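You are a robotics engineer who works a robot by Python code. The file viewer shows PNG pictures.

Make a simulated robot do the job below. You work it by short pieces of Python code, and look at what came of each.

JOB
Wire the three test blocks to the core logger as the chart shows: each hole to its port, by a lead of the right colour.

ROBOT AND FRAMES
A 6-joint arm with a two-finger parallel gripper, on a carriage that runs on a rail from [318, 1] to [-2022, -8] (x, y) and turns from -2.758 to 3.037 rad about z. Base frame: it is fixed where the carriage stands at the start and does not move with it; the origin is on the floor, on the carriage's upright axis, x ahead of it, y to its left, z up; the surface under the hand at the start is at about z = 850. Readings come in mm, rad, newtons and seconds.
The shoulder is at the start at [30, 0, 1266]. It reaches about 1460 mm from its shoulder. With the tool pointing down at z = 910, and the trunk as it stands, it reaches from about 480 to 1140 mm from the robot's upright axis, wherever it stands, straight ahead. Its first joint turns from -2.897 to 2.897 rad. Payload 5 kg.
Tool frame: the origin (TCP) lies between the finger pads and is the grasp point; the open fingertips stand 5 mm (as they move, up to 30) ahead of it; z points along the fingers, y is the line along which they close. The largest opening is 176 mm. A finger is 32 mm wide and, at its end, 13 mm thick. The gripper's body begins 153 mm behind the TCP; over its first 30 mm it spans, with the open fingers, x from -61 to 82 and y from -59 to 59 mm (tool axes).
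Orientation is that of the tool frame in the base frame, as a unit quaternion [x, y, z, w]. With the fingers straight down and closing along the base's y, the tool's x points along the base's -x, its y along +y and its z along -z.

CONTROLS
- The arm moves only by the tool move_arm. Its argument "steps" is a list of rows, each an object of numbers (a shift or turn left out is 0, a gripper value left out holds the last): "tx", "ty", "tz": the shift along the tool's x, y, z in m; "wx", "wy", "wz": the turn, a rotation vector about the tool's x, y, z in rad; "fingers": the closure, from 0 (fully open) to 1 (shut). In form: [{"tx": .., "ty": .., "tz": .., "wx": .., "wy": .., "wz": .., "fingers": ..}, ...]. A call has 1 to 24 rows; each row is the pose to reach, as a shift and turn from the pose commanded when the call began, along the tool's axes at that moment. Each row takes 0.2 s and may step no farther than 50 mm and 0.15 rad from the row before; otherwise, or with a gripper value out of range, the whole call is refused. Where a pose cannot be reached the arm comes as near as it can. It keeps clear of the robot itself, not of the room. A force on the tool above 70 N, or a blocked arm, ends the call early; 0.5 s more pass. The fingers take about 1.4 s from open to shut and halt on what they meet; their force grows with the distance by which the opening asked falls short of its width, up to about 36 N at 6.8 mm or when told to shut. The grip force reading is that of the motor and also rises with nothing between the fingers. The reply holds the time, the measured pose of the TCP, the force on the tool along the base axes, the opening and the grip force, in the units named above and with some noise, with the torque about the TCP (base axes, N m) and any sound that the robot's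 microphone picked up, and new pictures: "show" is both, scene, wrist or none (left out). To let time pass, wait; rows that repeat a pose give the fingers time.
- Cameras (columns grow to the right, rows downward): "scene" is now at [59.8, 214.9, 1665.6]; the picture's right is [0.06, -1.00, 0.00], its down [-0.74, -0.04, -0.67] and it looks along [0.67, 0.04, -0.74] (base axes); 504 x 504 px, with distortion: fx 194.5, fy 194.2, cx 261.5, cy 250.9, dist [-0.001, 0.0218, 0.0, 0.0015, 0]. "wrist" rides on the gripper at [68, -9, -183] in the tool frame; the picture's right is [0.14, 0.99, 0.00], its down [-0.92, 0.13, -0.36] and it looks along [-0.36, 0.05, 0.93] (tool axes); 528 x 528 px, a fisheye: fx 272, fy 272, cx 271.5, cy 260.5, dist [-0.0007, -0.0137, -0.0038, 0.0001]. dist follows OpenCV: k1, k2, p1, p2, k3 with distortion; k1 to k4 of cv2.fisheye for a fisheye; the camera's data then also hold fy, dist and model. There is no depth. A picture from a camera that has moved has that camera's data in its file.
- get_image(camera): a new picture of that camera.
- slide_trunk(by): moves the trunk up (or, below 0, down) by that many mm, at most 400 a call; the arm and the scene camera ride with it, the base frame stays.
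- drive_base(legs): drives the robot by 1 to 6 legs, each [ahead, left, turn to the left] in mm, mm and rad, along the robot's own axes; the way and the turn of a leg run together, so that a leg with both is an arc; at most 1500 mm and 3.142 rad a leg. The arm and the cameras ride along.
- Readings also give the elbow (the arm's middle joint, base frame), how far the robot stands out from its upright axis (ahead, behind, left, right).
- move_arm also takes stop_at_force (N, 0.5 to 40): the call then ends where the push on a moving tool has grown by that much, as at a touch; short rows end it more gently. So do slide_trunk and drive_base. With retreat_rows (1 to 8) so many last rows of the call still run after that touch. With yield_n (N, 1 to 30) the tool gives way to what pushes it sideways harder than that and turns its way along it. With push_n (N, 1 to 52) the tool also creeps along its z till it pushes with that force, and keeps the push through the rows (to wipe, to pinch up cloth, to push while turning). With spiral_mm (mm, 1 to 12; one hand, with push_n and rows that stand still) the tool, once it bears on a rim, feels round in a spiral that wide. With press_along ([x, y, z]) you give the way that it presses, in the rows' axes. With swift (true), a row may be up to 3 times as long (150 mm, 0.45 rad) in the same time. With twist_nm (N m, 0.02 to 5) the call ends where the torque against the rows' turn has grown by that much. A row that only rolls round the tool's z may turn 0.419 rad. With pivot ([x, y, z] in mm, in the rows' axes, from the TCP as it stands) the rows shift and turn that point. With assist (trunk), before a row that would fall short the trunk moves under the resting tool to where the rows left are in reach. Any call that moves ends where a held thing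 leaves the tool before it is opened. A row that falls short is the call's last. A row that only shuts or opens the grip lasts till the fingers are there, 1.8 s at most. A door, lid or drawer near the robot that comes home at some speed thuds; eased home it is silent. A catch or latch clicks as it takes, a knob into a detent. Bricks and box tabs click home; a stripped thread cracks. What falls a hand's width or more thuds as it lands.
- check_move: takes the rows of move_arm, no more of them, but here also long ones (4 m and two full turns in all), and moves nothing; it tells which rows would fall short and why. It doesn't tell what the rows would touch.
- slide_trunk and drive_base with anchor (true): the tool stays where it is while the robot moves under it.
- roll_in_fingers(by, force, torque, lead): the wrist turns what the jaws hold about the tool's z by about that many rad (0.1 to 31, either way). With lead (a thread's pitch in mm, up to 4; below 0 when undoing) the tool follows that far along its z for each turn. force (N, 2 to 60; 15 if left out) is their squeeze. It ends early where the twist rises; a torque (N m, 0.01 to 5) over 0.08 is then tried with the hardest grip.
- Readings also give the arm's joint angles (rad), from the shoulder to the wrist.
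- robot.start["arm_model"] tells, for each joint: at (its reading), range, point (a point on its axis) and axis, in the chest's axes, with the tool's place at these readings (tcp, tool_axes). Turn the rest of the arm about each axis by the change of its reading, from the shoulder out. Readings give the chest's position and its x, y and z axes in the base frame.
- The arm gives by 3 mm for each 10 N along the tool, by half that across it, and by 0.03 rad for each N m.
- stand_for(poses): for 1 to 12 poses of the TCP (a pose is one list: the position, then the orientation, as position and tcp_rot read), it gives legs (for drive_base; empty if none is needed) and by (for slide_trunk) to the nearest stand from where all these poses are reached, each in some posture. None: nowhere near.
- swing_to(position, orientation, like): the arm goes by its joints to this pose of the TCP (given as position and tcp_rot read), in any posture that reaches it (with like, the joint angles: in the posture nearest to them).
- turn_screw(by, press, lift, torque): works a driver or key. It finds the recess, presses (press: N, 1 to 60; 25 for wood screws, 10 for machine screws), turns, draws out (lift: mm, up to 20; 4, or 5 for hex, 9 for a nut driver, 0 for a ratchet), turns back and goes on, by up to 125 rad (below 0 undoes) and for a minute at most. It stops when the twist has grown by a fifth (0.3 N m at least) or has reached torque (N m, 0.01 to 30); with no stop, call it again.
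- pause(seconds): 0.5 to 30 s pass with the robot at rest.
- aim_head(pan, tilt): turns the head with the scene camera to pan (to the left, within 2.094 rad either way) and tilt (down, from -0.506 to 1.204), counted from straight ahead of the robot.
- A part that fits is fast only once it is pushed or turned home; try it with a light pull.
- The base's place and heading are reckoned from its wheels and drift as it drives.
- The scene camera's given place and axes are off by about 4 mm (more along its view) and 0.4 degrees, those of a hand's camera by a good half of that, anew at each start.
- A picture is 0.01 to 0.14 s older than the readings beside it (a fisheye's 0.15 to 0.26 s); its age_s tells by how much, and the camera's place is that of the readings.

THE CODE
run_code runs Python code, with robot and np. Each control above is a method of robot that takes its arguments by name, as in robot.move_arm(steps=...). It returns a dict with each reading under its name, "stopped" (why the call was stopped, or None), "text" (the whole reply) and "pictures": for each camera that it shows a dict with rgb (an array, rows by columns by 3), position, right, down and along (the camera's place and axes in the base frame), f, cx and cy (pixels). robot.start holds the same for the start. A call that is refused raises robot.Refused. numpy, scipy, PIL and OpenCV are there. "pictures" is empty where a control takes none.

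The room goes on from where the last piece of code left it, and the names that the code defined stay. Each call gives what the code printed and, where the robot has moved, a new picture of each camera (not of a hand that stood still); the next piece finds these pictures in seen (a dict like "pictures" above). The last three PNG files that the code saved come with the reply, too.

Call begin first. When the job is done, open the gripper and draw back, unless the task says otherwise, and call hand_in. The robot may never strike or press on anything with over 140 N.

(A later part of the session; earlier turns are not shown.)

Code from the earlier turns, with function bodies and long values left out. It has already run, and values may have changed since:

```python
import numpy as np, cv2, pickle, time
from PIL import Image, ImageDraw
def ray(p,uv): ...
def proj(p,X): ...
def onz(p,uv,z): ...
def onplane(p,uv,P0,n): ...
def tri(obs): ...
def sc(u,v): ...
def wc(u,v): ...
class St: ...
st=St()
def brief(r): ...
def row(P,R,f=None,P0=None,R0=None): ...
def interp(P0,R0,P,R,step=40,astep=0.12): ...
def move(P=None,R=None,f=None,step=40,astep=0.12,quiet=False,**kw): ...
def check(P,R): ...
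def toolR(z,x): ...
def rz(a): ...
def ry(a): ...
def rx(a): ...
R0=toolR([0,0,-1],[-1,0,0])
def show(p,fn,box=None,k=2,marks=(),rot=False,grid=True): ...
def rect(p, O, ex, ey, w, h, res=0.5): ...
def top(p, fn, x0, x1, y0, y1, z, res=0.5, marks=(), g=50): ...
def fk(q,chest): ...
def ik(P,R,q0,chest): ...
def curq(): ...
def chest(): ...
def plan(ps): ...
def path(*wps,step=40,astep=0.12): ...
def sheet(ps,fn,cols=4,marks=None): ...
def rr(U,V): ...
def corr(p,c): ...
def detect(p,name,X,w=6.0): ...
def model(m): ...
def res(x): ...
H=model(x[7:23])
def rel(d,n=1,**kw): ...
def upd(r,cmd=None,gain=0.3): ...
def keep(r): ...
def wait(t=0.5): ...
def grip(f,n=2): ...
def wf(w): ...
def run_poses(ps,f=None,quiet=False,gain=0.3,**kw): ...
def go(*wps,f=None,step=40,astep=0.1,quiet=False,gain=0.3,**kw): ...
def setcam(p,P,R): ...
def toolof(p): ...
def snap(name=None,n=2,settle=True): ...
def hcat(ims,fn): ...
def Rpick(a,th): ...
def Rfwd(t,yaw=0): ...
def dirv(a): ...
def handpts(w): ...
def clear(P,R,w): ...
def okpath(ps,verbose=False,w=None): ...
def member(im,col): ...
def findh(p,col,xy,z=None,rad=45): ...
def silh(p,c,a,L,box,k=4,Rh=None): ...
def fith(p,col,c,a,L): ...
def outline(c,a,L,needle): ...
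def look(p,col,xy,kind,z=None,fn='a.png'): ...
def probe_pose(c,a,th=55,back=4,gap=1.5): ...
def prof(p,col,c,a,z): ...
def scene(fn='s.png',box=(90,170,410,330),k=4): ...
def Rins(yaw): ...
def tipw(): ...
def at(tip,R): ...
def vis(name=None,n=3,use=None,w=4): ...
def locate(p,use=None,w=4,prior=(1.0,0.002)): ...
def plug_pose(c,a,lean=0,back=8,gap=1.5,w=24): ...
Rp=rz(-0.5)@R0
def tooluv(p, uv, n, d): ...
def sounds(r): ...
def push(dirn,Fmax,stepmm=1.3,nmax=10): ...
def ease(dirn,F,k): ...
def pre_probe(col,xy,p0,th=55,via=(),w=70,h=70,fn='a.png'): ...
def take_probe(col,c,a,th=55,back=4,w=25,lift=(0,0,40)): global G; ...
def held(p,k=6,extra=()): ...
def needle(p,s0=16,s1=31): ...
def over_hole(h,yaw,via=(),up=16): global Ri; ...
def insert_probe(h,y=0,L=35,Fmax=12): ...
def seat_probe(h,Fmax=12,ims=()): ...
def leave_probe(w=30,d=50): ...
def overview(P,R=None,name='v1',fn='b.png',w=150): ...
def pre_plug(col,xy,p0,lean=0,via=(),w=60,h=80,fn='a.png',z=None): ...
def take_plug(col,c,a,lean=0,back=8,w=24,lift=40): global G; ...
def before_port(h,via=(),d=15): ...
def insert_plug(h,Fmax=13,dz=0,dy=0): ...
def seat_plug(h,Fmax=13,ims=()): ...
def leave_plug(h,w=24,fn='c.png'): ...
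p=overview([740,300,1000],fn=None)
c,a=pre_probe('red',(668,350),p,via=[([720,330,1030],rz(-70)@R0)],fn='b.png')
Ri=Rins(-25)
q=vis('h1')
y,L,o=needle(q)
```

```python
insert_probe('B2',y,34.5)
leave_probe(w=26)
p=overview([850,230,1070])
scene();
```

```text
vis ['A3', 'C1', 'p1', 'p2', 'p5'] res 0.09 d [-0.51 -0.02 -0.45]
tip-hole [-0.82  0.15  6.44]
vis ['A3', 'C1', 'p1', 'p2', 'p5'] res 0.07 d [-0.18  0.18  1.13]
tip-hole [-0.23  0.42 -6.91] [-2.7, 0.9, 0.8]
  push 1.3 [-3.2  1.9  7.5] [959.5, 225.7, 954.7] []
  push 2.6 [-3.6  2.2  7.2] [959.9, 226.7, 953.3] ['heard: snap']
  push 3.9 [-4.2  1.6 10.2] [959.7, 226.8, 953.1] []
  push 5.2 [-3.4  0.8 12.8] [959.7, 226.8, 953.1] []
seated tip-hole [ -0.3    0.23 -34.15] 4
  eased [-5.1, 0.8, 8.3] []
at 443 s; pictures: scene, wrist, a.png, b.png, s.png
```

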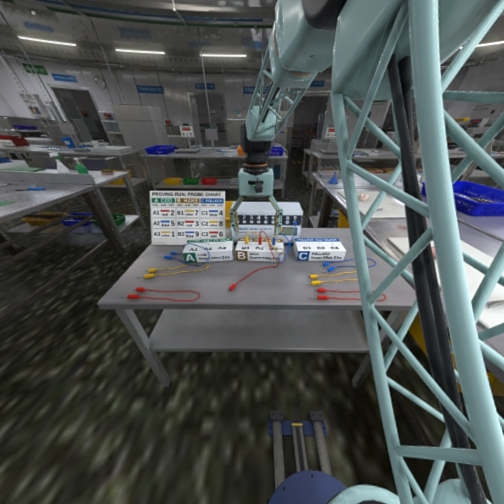

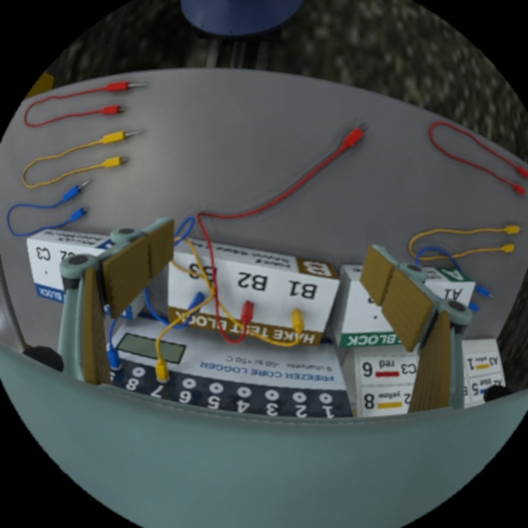

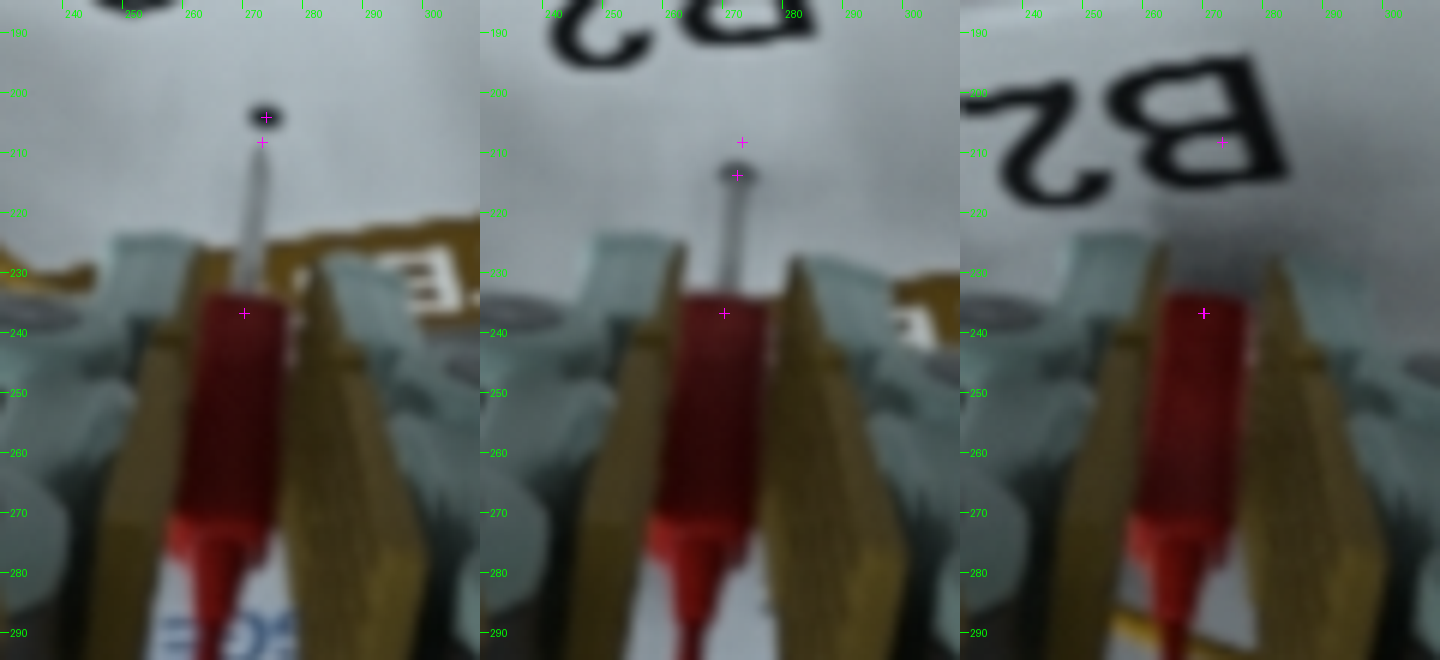

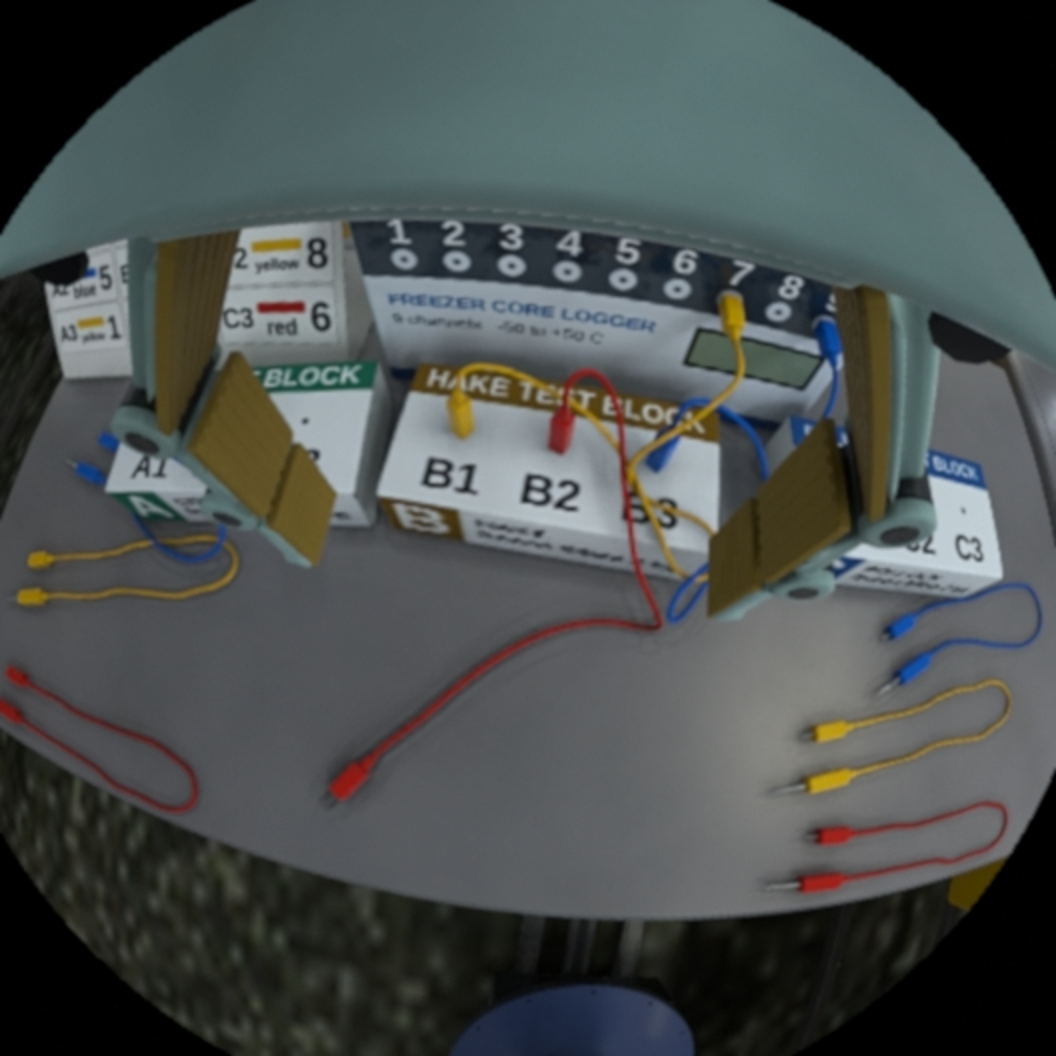

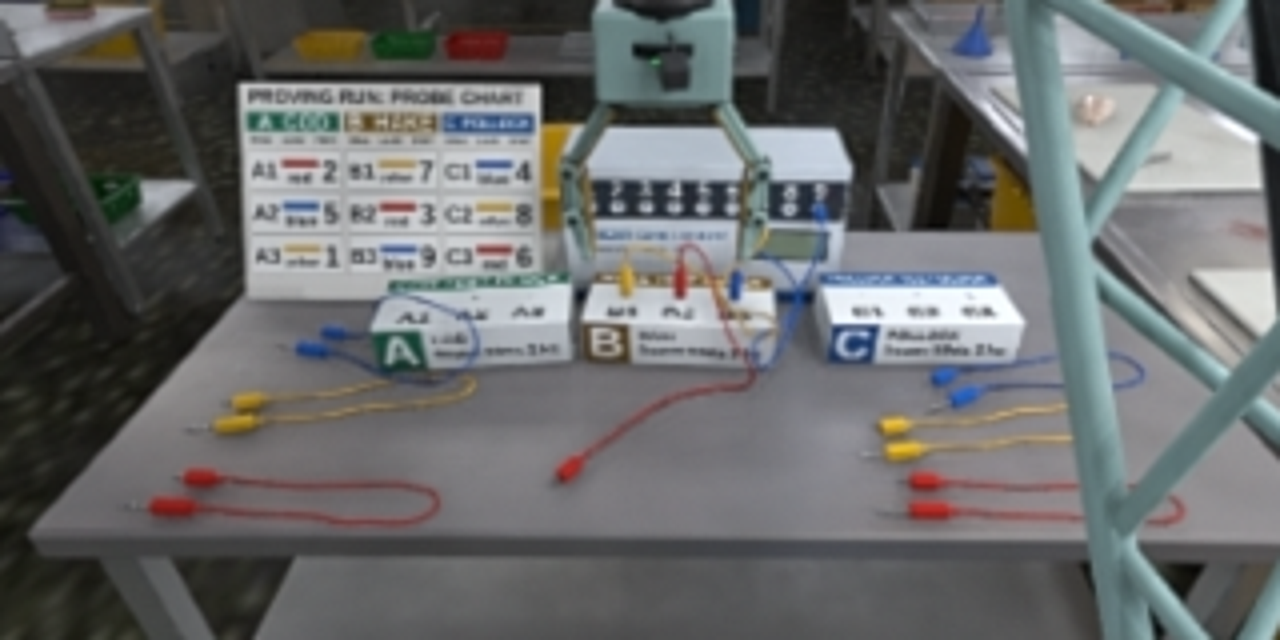

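```python
xy=onz(p,rr(350,780),857); print(xy)
c,a=pre_plug('red',xy[:2],p,via=[([780,300,1040],rz(90)@R0)],fn='b.png')
take_plug('red',c,a)
Image.open('a.png').save('c.png')
before_port('p3',via=[at([770,310,940],rz(120)@R0),at([880,280,1010],rz(50)@R0),at([1000,262,1028],Rp),at([1052,261,1022],Rp)])
```

```text
[730.74 332.06 857.  ]
handle [730.97 332.68 856.7 ] 144.5 len 35.6 -> fit [731.11 332.44 856.7 ] 144.9 err 0.127
clear {'table': 1.9}
t 451.1 P [736.9, 326.8, 957.6] F [0.1, -0.4, -0.7] T [0.07, -0.03, 0.0] w 60.0 g 0.0 stop: None
handle [729.54 331.83 856.7 ] 146.0 len 34.7 -> fit [730.07 331.7  856.7 ] 145.6 err 0.123
refit [729.18 330.92 856.7 ] 146.04912747458448 0.16958796179789837
t 457.1 P [736.2, 326.0, 879.3] F [0.0, 0.6, 0.0] T [0.0, 0.03, -0.02] w 23.9 g 0.1 stop: None
vis rejected
vis [] res 0.00 d [ 0.  0. -0.]
t 458.8 P [736.0, 326.2, 879.2] F [-0.1, 0.6, -0.2] T [0.02, 0.01, 0.02] w 14.0 g 35.2 stop: None
[-21.96  -0.4   22.3 ]
t 460.6 P [734.1, 326.7, 918.5] F [0.0, 0.2, 0.5] T [0.03, -0.01, -0.02] w 14.0 g 35.8 stop: None
t 468.2 P [1021.7, 261.2, 1020.1] F [0.1, -0.6, -0.3] T [0.01, -0.02, -0.04] w 14.0 g 36.3 stop: None
vis ['A1', 'A2', 'A3', 'C1', 'p5', 'p6', 'p8'] res 0.07 d [ 1.19 -0.58 -0.99]
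tip-port [-13.11  -0.83  -1.32]
at 469 s; pictures: scene, wrist, b.png, c.png, a.png
```

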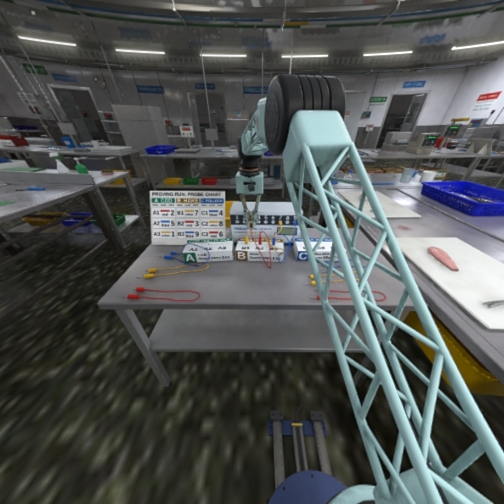

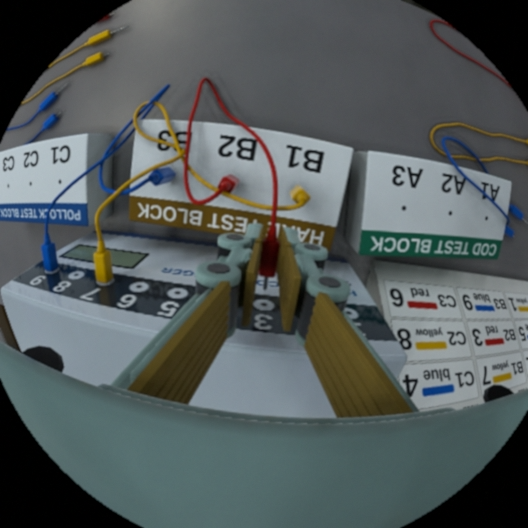

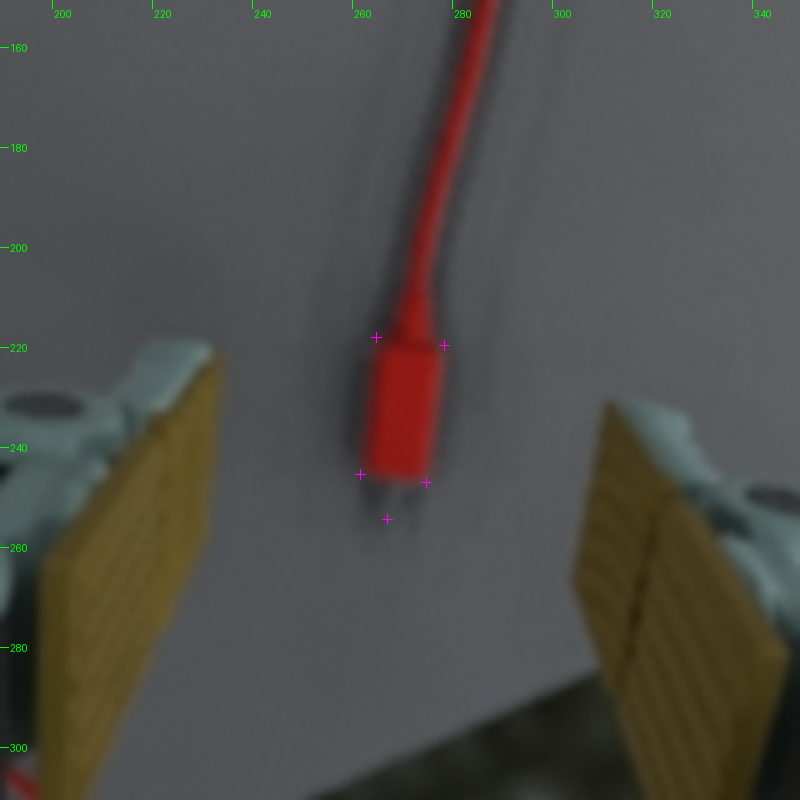

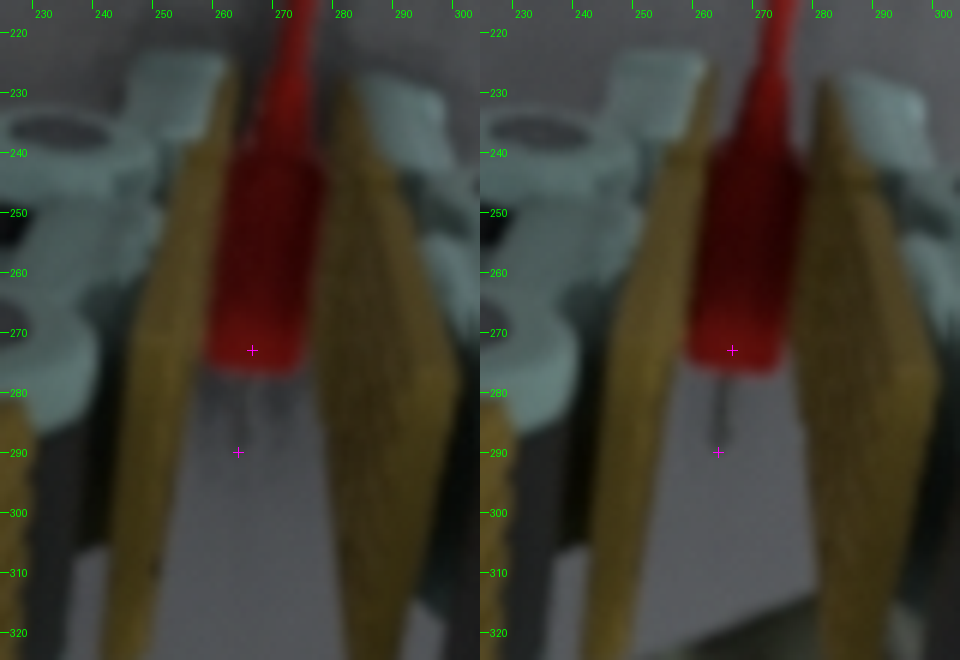

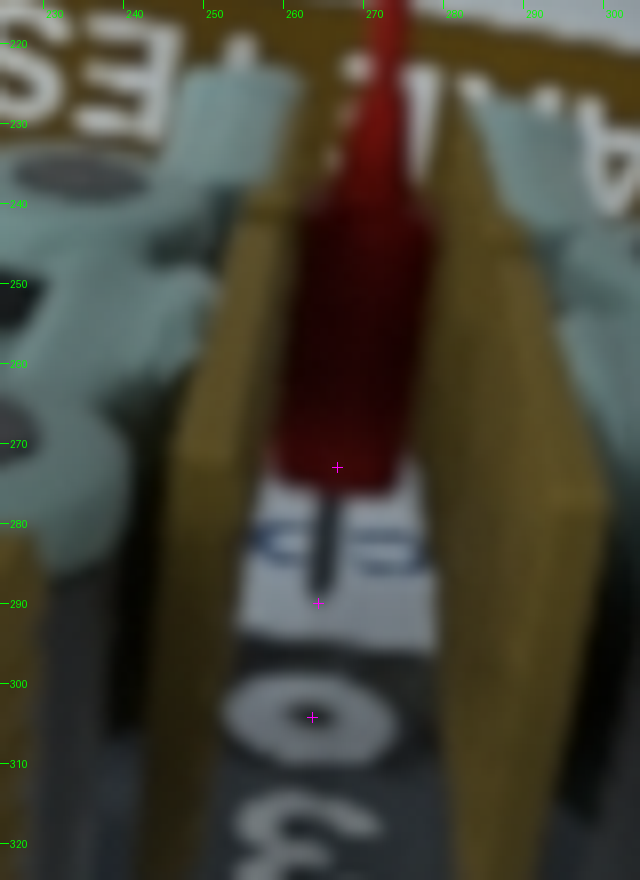

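```python
insert_plug('p3')
leave_plug('p3')
go(([900,100,1100],R0))
p=overview([840,-90,1020],fn=None,w=176); top(p,'b.png',640,1060,-380,120,857,res=0.5);
```

```text
vis ['A1', 'A2', 'A3', 'C1', 'p5', 'p6', 'p8'] res 0.06 d [-0.43 -0.25  1.18]
tip-port [-5.42  0.07  1.2 ]
vis ['A1', 'A2', 'A3', 'C1', 'p1', 'p5', 'p6', 'p8'] res 0.13 d [-1.12  0.15 -0.56]
tip-port [ 4.81 -0.   -0.68] [-1.4, 0.8, -3.2]
[]
  push 1.3 [-7.2  2.9 -2.6] [1046.0, 262.0, 1021.3] []
  push 2.6 [-7.4  2.6 -1.7] [1049.7, 262.6, 1021.5] ['heard: snap']
  push 3.9 [-8.7  2.1 -2.4] [1049.1, 262.6, 1021.2] []
  push 5.2 [-13.8   1.3  -1.8] [1049.2, 262.6, 1021.3] []
seated tip-port [14.24  0.44 -0.03] 7 by reading [14.72  1.23 -0.09]
  eased [-2.2, 2.1, -2.3] []
vis ['A2', 'A3', 'p1', 'p5', 'p6'] res 0.03 d [ 1.26 -0.63  0.45]
t 487.9 P [898.2, 99.5, 1098.7] F [0.4, -0.8, 0.7] T [0.0, 0.03, 0.0] w 23.8 g 0.0 stop: None
at 492 s; pictures: scene, wrist, a.png, c.png, b.png
```

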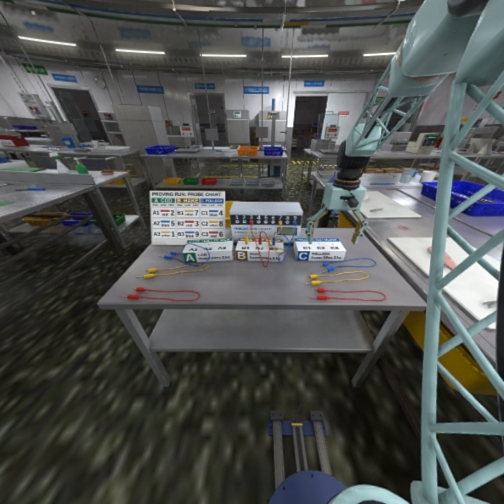

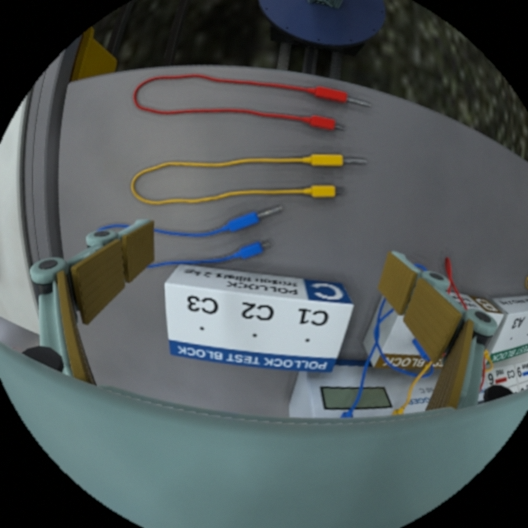

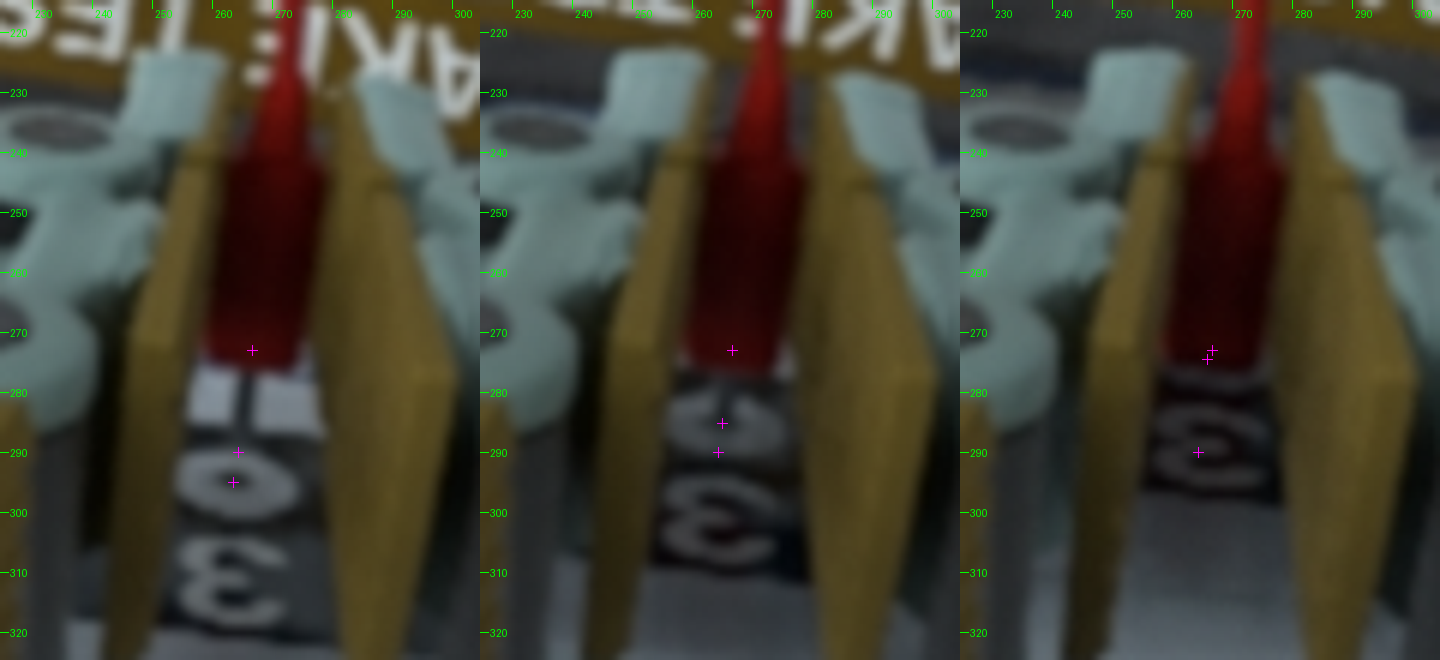

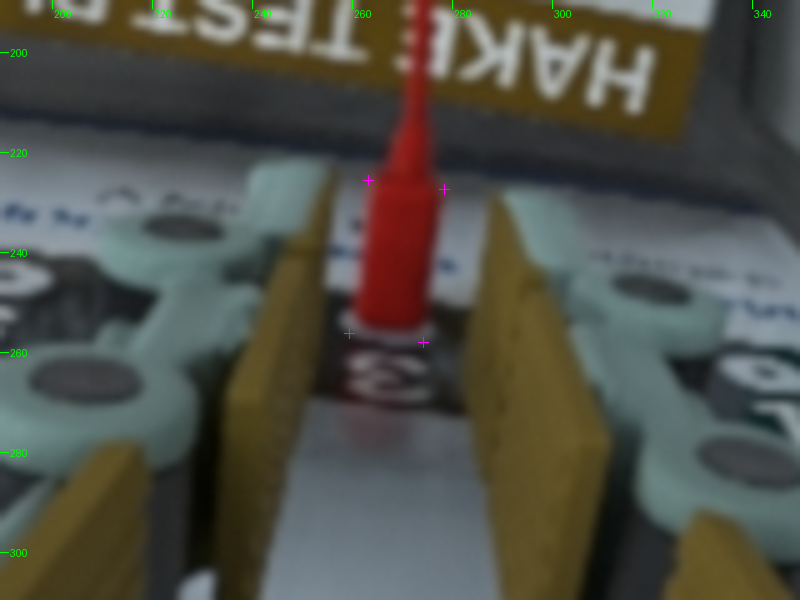

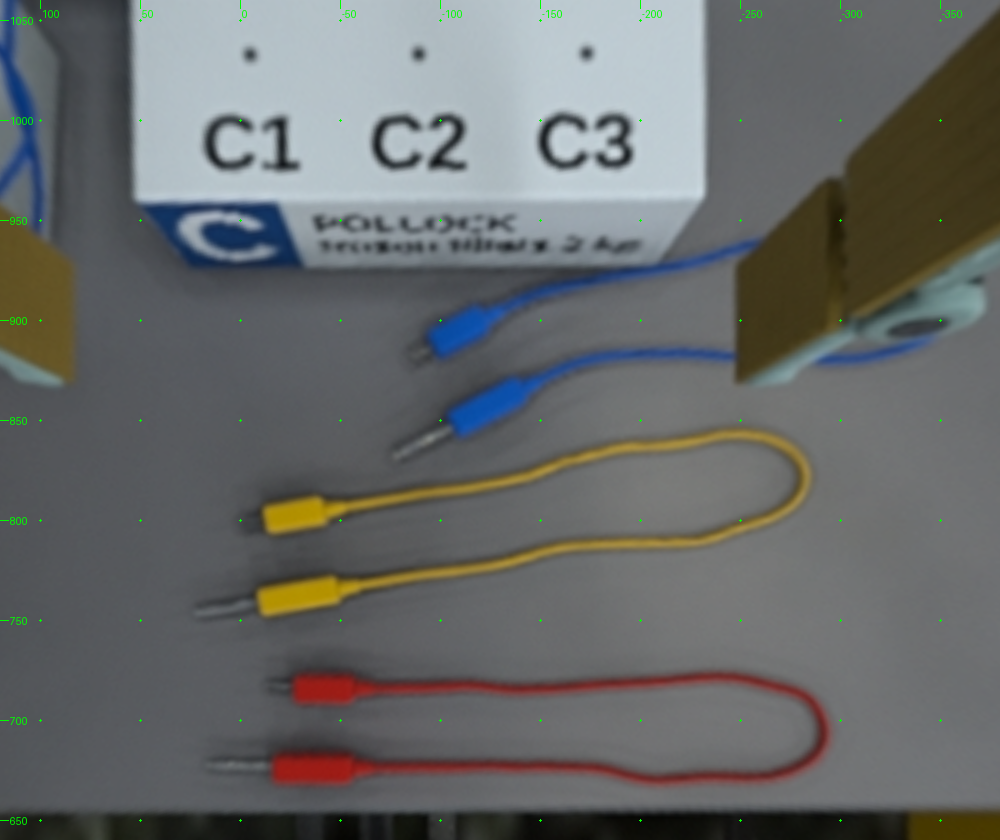

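```python
pC=p
c,a=look(p,'blue',(857,-124),'probe',fn=None)
def cl(P,R,w): return {k:round(float(v),1) for k,v in clear(P,R,w).items() if v<40}
_hp=handpts
def handpts(w):
    P=_hp(w)
    ex=[(x,s*y,z) for s in(-1,1) for z,y in[(-65,w/2+32),(-78,max(50,w/2+28)),(-105,58),(-137,62)] for x in(-21,0,21)]
    return np.r_[P,np.array(ex,float)]
for th in(55,45,35,25):
    P,R=probe_pose(c,a,th); print(th,cl(P,R,25),ik(P,R,[0.3,.7,0,2,1,1,.3],chest()))
c2,a2=look(p,'blue',(894,-110),'plug',fn=None)
for ln in(0,-10,-20):
    P,R=plug_pose(c2,a2,ln,w=22); print(ln,cl(P,R,22))
```

```text
handle [ 857.46 -124.38  856.7 ] 118.0 len 44.7 -> fit [ 857.04 -124.13  856.7 ] 117.8 err 0.110
55 {'C': -6.9, 'table': 1.8} (array([0.4 , 1.04, 0.  , 1.2 , 0.55, 1.71, 0.53]), np.float64(4.5838101784691454e-08))
45 {'C': -0.9, 'table': 1.8} (array([0.37, 0.95, 0.  , 1.31, 0.48, 1.54, 0.53]), np.float64(1.856322206870616e-05))
35 {'C': 8.1, 'table': 1.9} (array([0.33, 0.86, 0.  , 1.42, 0.41, 1.35, 0.56]), np.float64(1.5086506228959056e-06))
25 {'C': 15.6, 'table': 1.9} (array([0.29, 0.78, 0.  , 1.52, 0.33, 1.17, 0.61]), np.float64(3.265395377173149e-06))
handle [ 895.04 -110.08  856.7 ] 118.9 len 35.4 -> fit [ 894.59 -109.73  856.7 ] 117.9 err 0.123
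0 {'C': -11.7, 'table': 1.9}
-10 {'C': -6.1, 'table': 1.0}
-20 {'C': 1.4, 'table': 0.1}
at 492 s; pictures: none, as the robot has not moved
```

```python
def shift(col,c,a,L,xy,na,lean=0,back=0,w=24,ha=None,lift=18,via=(),flip=False):
    ha=a if ha is None else ha
    F=rz(180) if flip else np.eye(3)
    def pose(c,a):
        P,R=plug_pose(c,ha,lean,0,w=w); return P-back*dirv(a),R@F
    P,R=pose(c,a); print('clear',cl(P,R,w))
    go(*via,(P-R[:,2]*90,R),f=wf(50),quiet=True)
    p=snap('s1',2); c,a,e=fith(p,col,c,a,L); print('refit',c,a,e)
    P,R=pose(c,a); grip(wf(w))
    go((P-R[:,2]*60,R),quiet=True); go((P-R[:,2]*15,R),step=6,stop_at_force=4,quiet=True,gain=0.2)
    p=snap('s2',2); i1=show(p,None,box=(200,180,340,330),k=4)
    move(P,R,step=3,stop_at_force=4,gain=0)
    if not st.ok: i1.save('a.png'); raise RuntimeError('touched')
    brief(grip(1.0,3))
    if not 11<st.r['gripper_width']<18: i1.save('a.png'); raise RuntimeError('grip')
    cc_=st.cR.T@(c-st.cP)
    R2=rz(na-ha)@R; P2=np.r_[xy,c[2]]-R2@cc_
    go((P-R[:,2]*lift,R),step=6,quiet=True,gain=0)
    go((P2+[0,0,lift],R2),step=12,astep=0.06,quiet=True,gain=0.2)
    move(P2+[0,0,0.8],R2,step=3,stop_at_force=3,gain=0)
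    grip(wf(28)); go((st.cP+[0,0,70],None),step=15,quiet=True); grip(wf(80))
    p=snap('s3',2); hcat([i1,show(p,None,box=(140,100,400,400),k=3)],'a.png'); return p
p=shift('blue',c,a,40,(848,-25),88,ha=a,via=[([840,-100,1020],rz(100)@R0)])
for ha,ln,bk in[(118,-8,-10),(110,-8,-10),(105,-8,-12),(110,-10,-14)]:
    P,R=plug_pose(c2,ha,ln,0,w=22); P=P-bk*dirv(a2); print(ha,ln,bk,cl(P,R,22))
```

```text
clear {'C': 28.7, 'table': 1.9}
refit [ 857.88 -124.45  856.7 ] 117.99508450759282 0.14289663053232923
t 503.1 P [859.5, -123.6, 878.8] F [0.7, 0.3, 0.4] T [-0.05, 0.01, 0.02] w 23.5 g 0.0 stop: None
t 504.4 P [859.4, -123.8, 879.0] F [-0.5, 0.5, -0.4] T [-0.03, 0.0, 0.03] w 13.9 g 35.4 stop: None
t 509.0 P [848.8, -24.5, 879.8] F [0.2, -0.8, -1.2] T [-0.04, 0.01, 0.0] w 13.9 g 35.7 stop: None
118 -8 -10 {'C': 0.9, 'table': 1.2}
110 -8 -10 {'C': 1.5, 'table': 1.2}
105 -8 -12 {'C': 3.1, 'table': 1.2}
110 -10 -14 {'C': 4.7, 'table': 1.0}
at 513 s; pictures: scene, wrist, a.png
```

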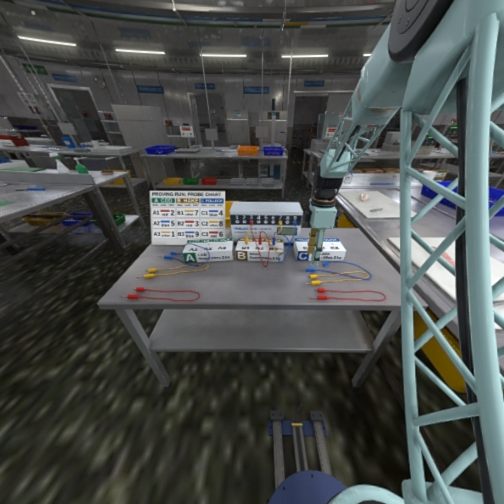

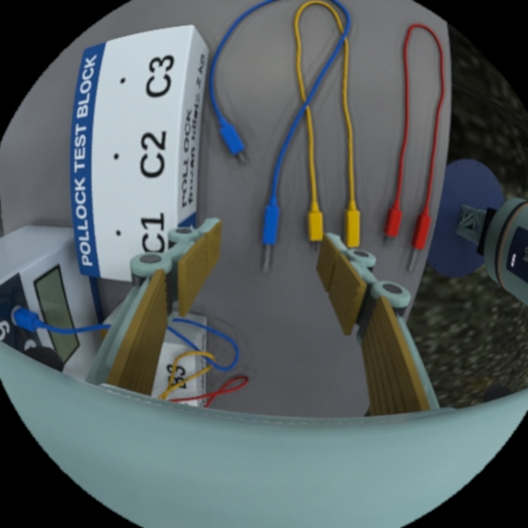

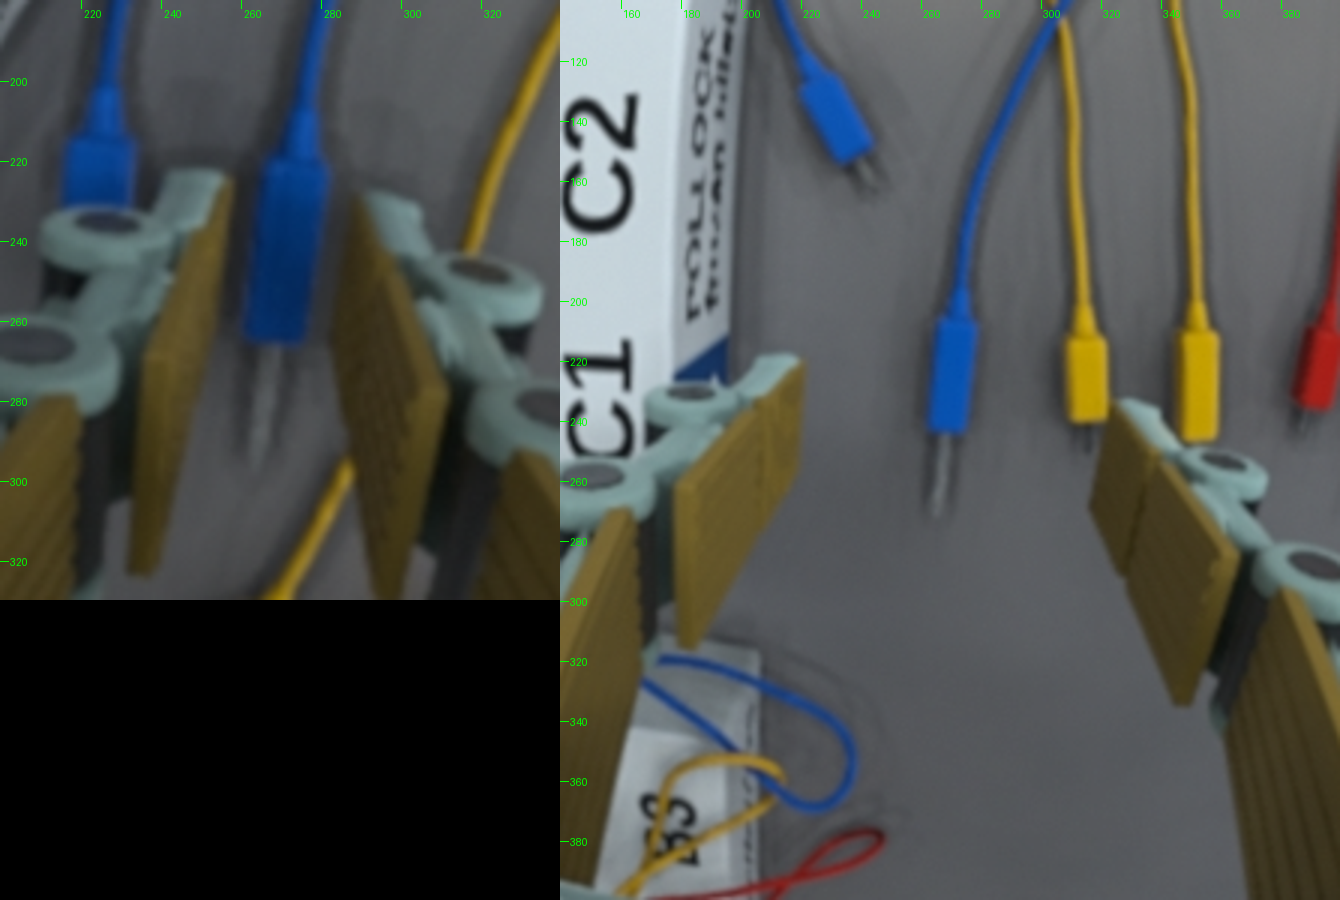

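```python
c2,a2=look(p,'blue',(894,-110),'plug',fn=None)
p=shift('blue',c2,a2,30,(876,-88),95,lean=-9,back=-12,w=23,ha=a2-10,lift=10)
```

```text
handle [ 895.39 -110.77  856.7 ] 122.1 len 34.2 -> fit [ 894.84 -110.27  856.7 ] 122.5 err 0.124
clear {'C': 2.9, 'table': 1.1}
refit [ 894.69 -110.82  856.7 ] 122.00679117799322 0.1196505431731514
STOP/SHORT err 8.2 0.004
t 520.7 P [884.4, -102.4, 889.9] F [0.1, -0.4, 0.4] T [0.02, -0.04, 0.02] w 23.0 g 0.6 stop: stopped in row 5: the force on the tool changed by as much as was asked; the commanded pose now lies on the row's line, as far along as the tool got
Traceback (most recent call last):
  File "code47", line 3, in <module>
    p=shift('blue',c2,a2,30,(876,-88),95,lean=-9,back=-12,w=23,ha=a2-10,lift=10)
  File "code46", line 14, in shift
    if not st.ok: i1.save('a.png'); raise RuntimeError('touched')
                                    ^^^^^^^^^^^^^^^^^^^^^^^^^^^^^
RuntimeError: touched
at 521 s; pictures: scene, wrist, a.png
```

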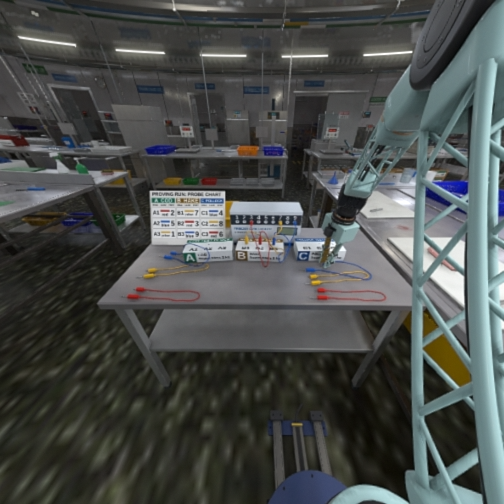

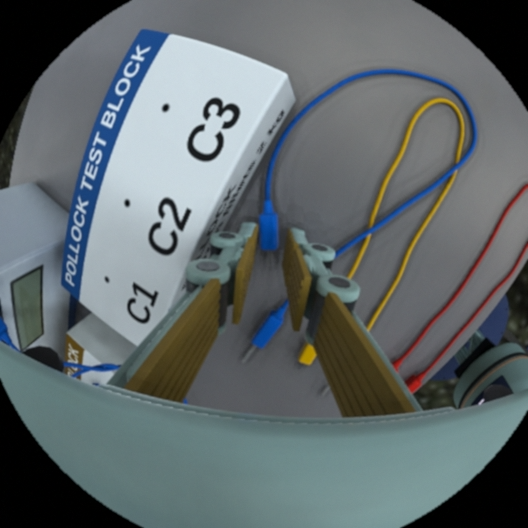

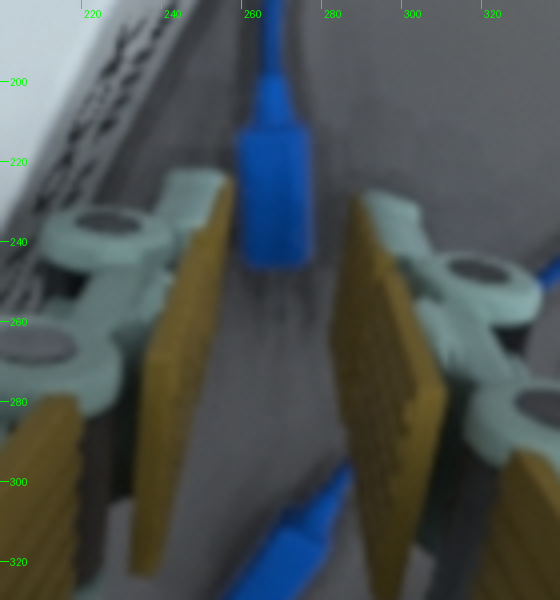

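```python
Pstop,Rstop=st.cP.copy(),st.cR.copy()
go((st.cP-st.cR[:,2]*8,None),step=4)
p=snap('k',3); q,ob,e=locate(p); print([o[0] for o in ob],e.std(),toolof(q)[0]-st.cP)
show(p,'a.png',box=(170,200,370,340),k=6)
for nm,uv in[('j1 centre',(226.5,235.5)),('j1 outer',(209.5,238)),('j2 centre',(208,266)),('j2 outer',(186,269)),('j2 far',(205,257)),('j2 near',(206,281))]:
    print(nm,[tooluv(p,uv,[1,0,0],x) for x in(16,19)])
L=(np.array([[929,y,914.7] for y in range(-130,-70,10)])-Pstop)@Rstop; print(L)
```

```text
t 521.7 P [881.3, -104.1, 896.4] F [0.4, 0.0, 0.4] T [0.0, 0.0, 0.0] w 23.0 g 0.0 stop: None
['C1', 'C2', 'C3'] 0.005518024492805503 [-0.39 -0.02 -0.75]
j1 centre [array([ 16.  , -30.05, -12.51]), array([ 19.  , -28.77, -22.19])]
j1 outer [array([ 16.  , -39.26, -21.84]), array([ 19.  , -37.44, -30.98])]
j2 centre [array([ 16.  , -30.88, -63.81]), array([ 19.  , -29.54, -70.51])]
j2 outer [array([ 16.  , -39.79, -70.29]), array([ 19.  , -37.94, -76.62])]
j2 far [array([ 16.  , -34.77, -53.25]), array([ 19.  , -33.21, -60.57])]
j2 near [array([ 16.  , -28.38, -79.25]), array([ 19.  , -27.19, -85.06])]
[[ 42.54 -34.18 -19.7 ]
 [ 33.3  -37.95 -19.1 ]
 [ 24.06 -41.72 -18.5 ]
 [ 14.81 -45.5  -17.9 ]
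 [  5.57 -49.27 -17.31]
 [ -3.67 -53.04 -16.71]]
at 522 s; pictures: scene, wrist, a.png
```

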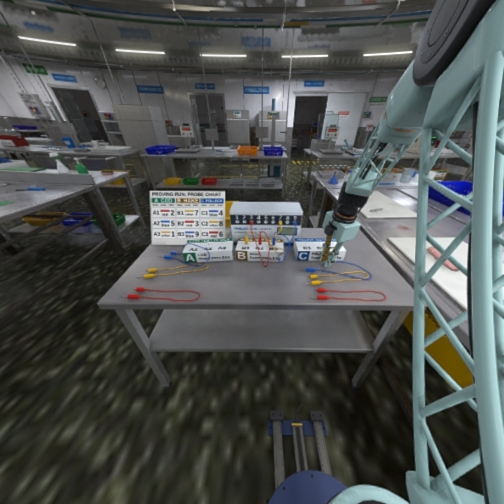

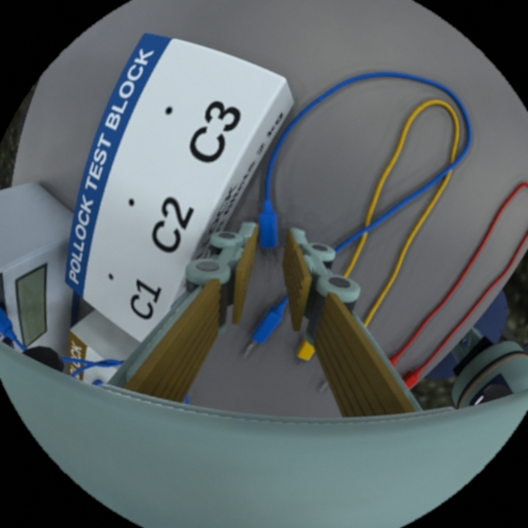

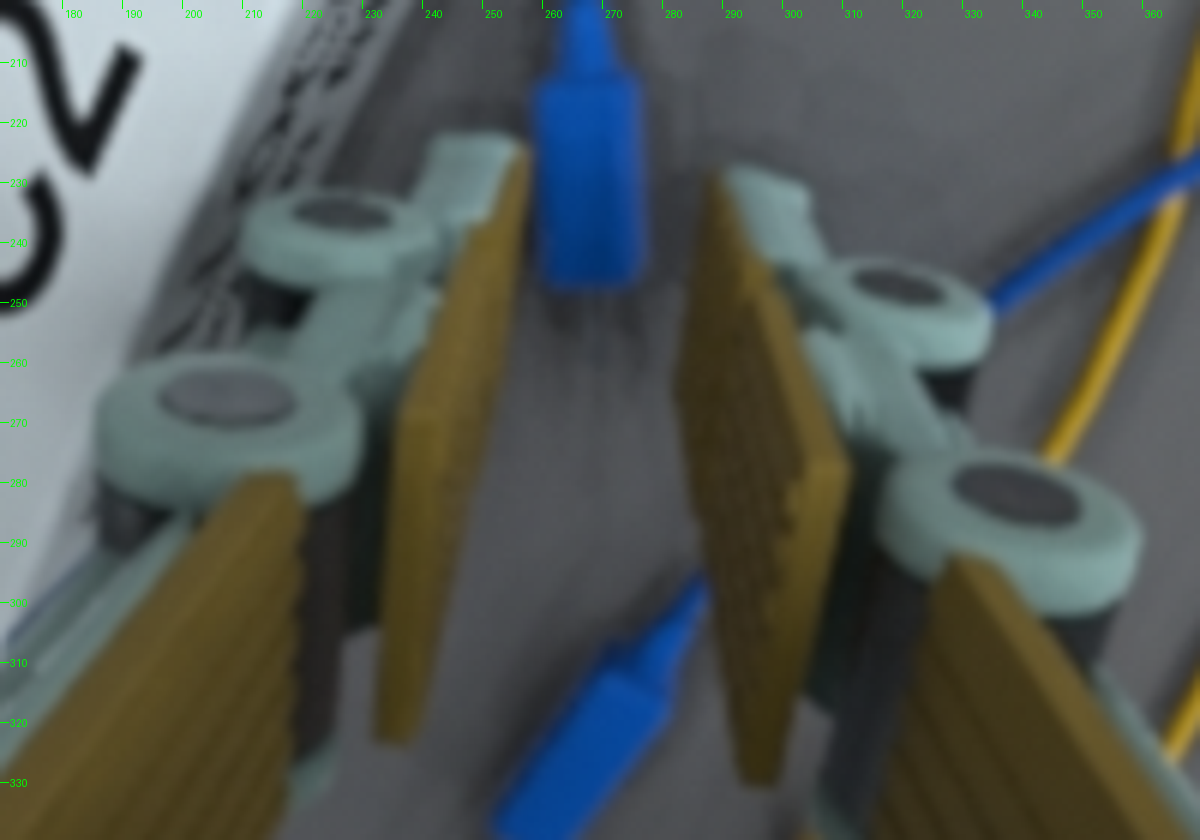

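```python
P,R=toolof(q); st.cP,st.cR=P,R
c2,a2,e=fith(q,'blue',c2,a2,30); print(c2,a2,e, R.T@(c2-P))
Pn=P+R@np.array([-4,-1.8,0]); go((Pn,R),step=3,gain=0)
dz=(Pn[2]-882.2)/-R[2,2]
move(Pn+R[:,2]*dz,R,step=2,stop_at_force=3,gain=0)
p=snap('k2',2); show(p,'b.png',box=(190,190,350,320),k=6)
if st.ok:
    brief(grip(1.0,3)); p=snap('k3',2); show(p,'a.png',box=(190,190,350,320),k=6)
```

```text
[ 894.96 -109.41  856.7 ] 121.99819100050695 0.14820240792578432 [10.46 -3.07 40.91]
t 523.0 P [883.3, -97.5, 896.3] F [0.4, 0.2, 0.8] T [-0.07, -0.02, 0.0] w 23.0 g 0.0 stop: None
t 525.0 P [885.5, -97.5, 882.2] F [0.3, -0.8, 0.1] T [0.01, 0.0, 0.0] w 23.0 g 0.0 stop: None
t 526.7 P [885.5, -97.5, 882.7] F [-0.4, -0.6, 2.0] T [0.0, 0.03, 0.02] w 14.4 g 35.6 stop: None
at 527 s; pictures: scene, wrist, b.png, a.png
```

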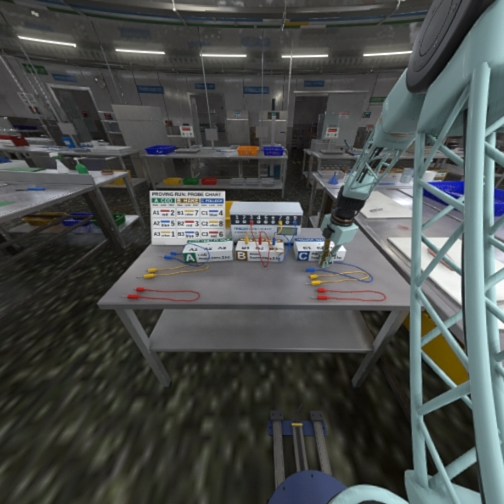

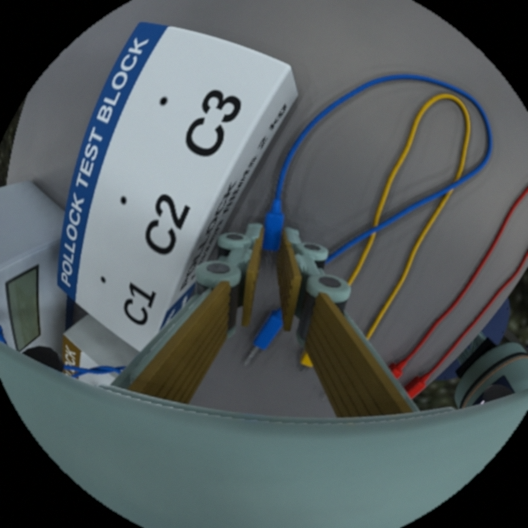

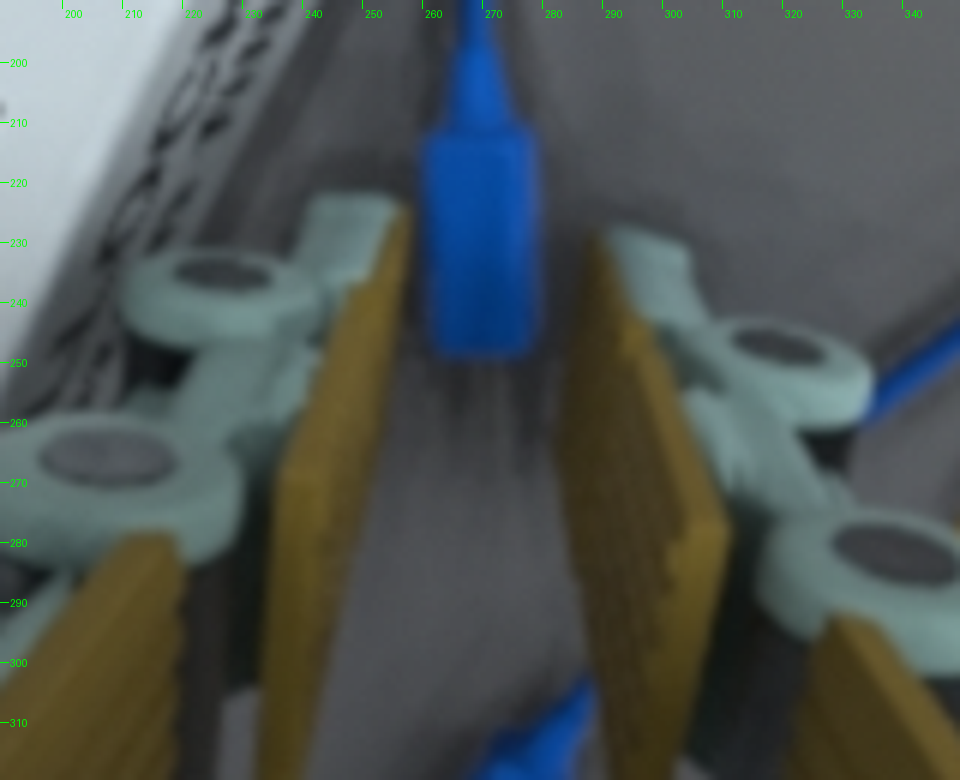

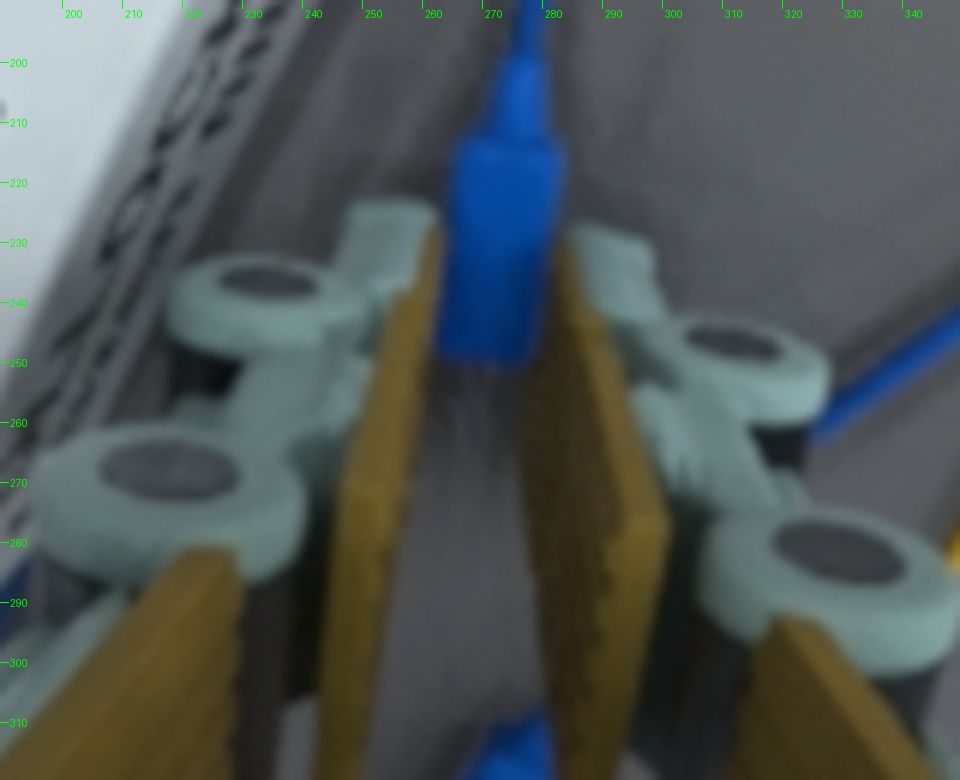

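```python
cc_=np.array([14.5,0,25.9])
go((st.cP-st.cR[:,2]*10,None),step=5,gain=0)
R2=rz(95)@R0; P2=np.array([877,-92,856.7])-R2@cc_
go((P2+[0,0,10],R2),step=8,astep=0.06,gain=0.2)
move(P2+[0,0,0.5],R2,step=2,stop_at_force=3,gain=0)
grip(wf(28)); go((st.cP+[0,0,70],None),step=15,quiet=True)
p=overview([830,-60,1000],R=rz(20)@R0,fn=None); top(p,'b.png',700,1000,-360,120,857,res=0.5)
c,a=pre_probe('blue',(848,-25),p,via=[([830,-50,1040],rz(-70)@R0)],w=60)
```

```text
t 528.1 P [882.5, -99.1, 891.9] F [-0.3, 0.6, -0.2] T [0.0, 0.02, -0.04] w 14.4 g 36.2 stop: None
t 529.7 P [877.2, -76.2, 892.5] F [-0.2, 0.6, 0.1] T [-0.02, 0.0, 0.02] w 14.4 g 35.8 stop: None
STOP/SHORT err 1.8 0.005
t 531.6 P [874.7, -78.3, 884.4] F [-0.1, 1.2, 0.2] T [0.01, 0.0, 0.0] w 14.4 g 35.3 stop: stopped in row 5: the force on the tool changed by as much as was asked; the commanded pose now lies on the row's line, as far along as the tool got
handle [844.69 -29.37 856.7 ] 90.2 len 46.2 -> fit [844.5  -29.31 856.7 ] 90.5 err 0.111
clear {'C': 25.0, 'table': 1.8}
t 547.7 P [842.8, -45.5, 948.0] F [-0.2, -0.3, -0.6] T [-0.01, 0.06, 0.06] w 60.2 g 0.1 stop: None
handle [845.58 -27.81 856.7 ] 90.6 len 47.3 -> fit [845.44 -28.51 856.7 ] 91.2 err 0.131
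at 548 s; pictures: scene, wrist, b.png, a.png
```

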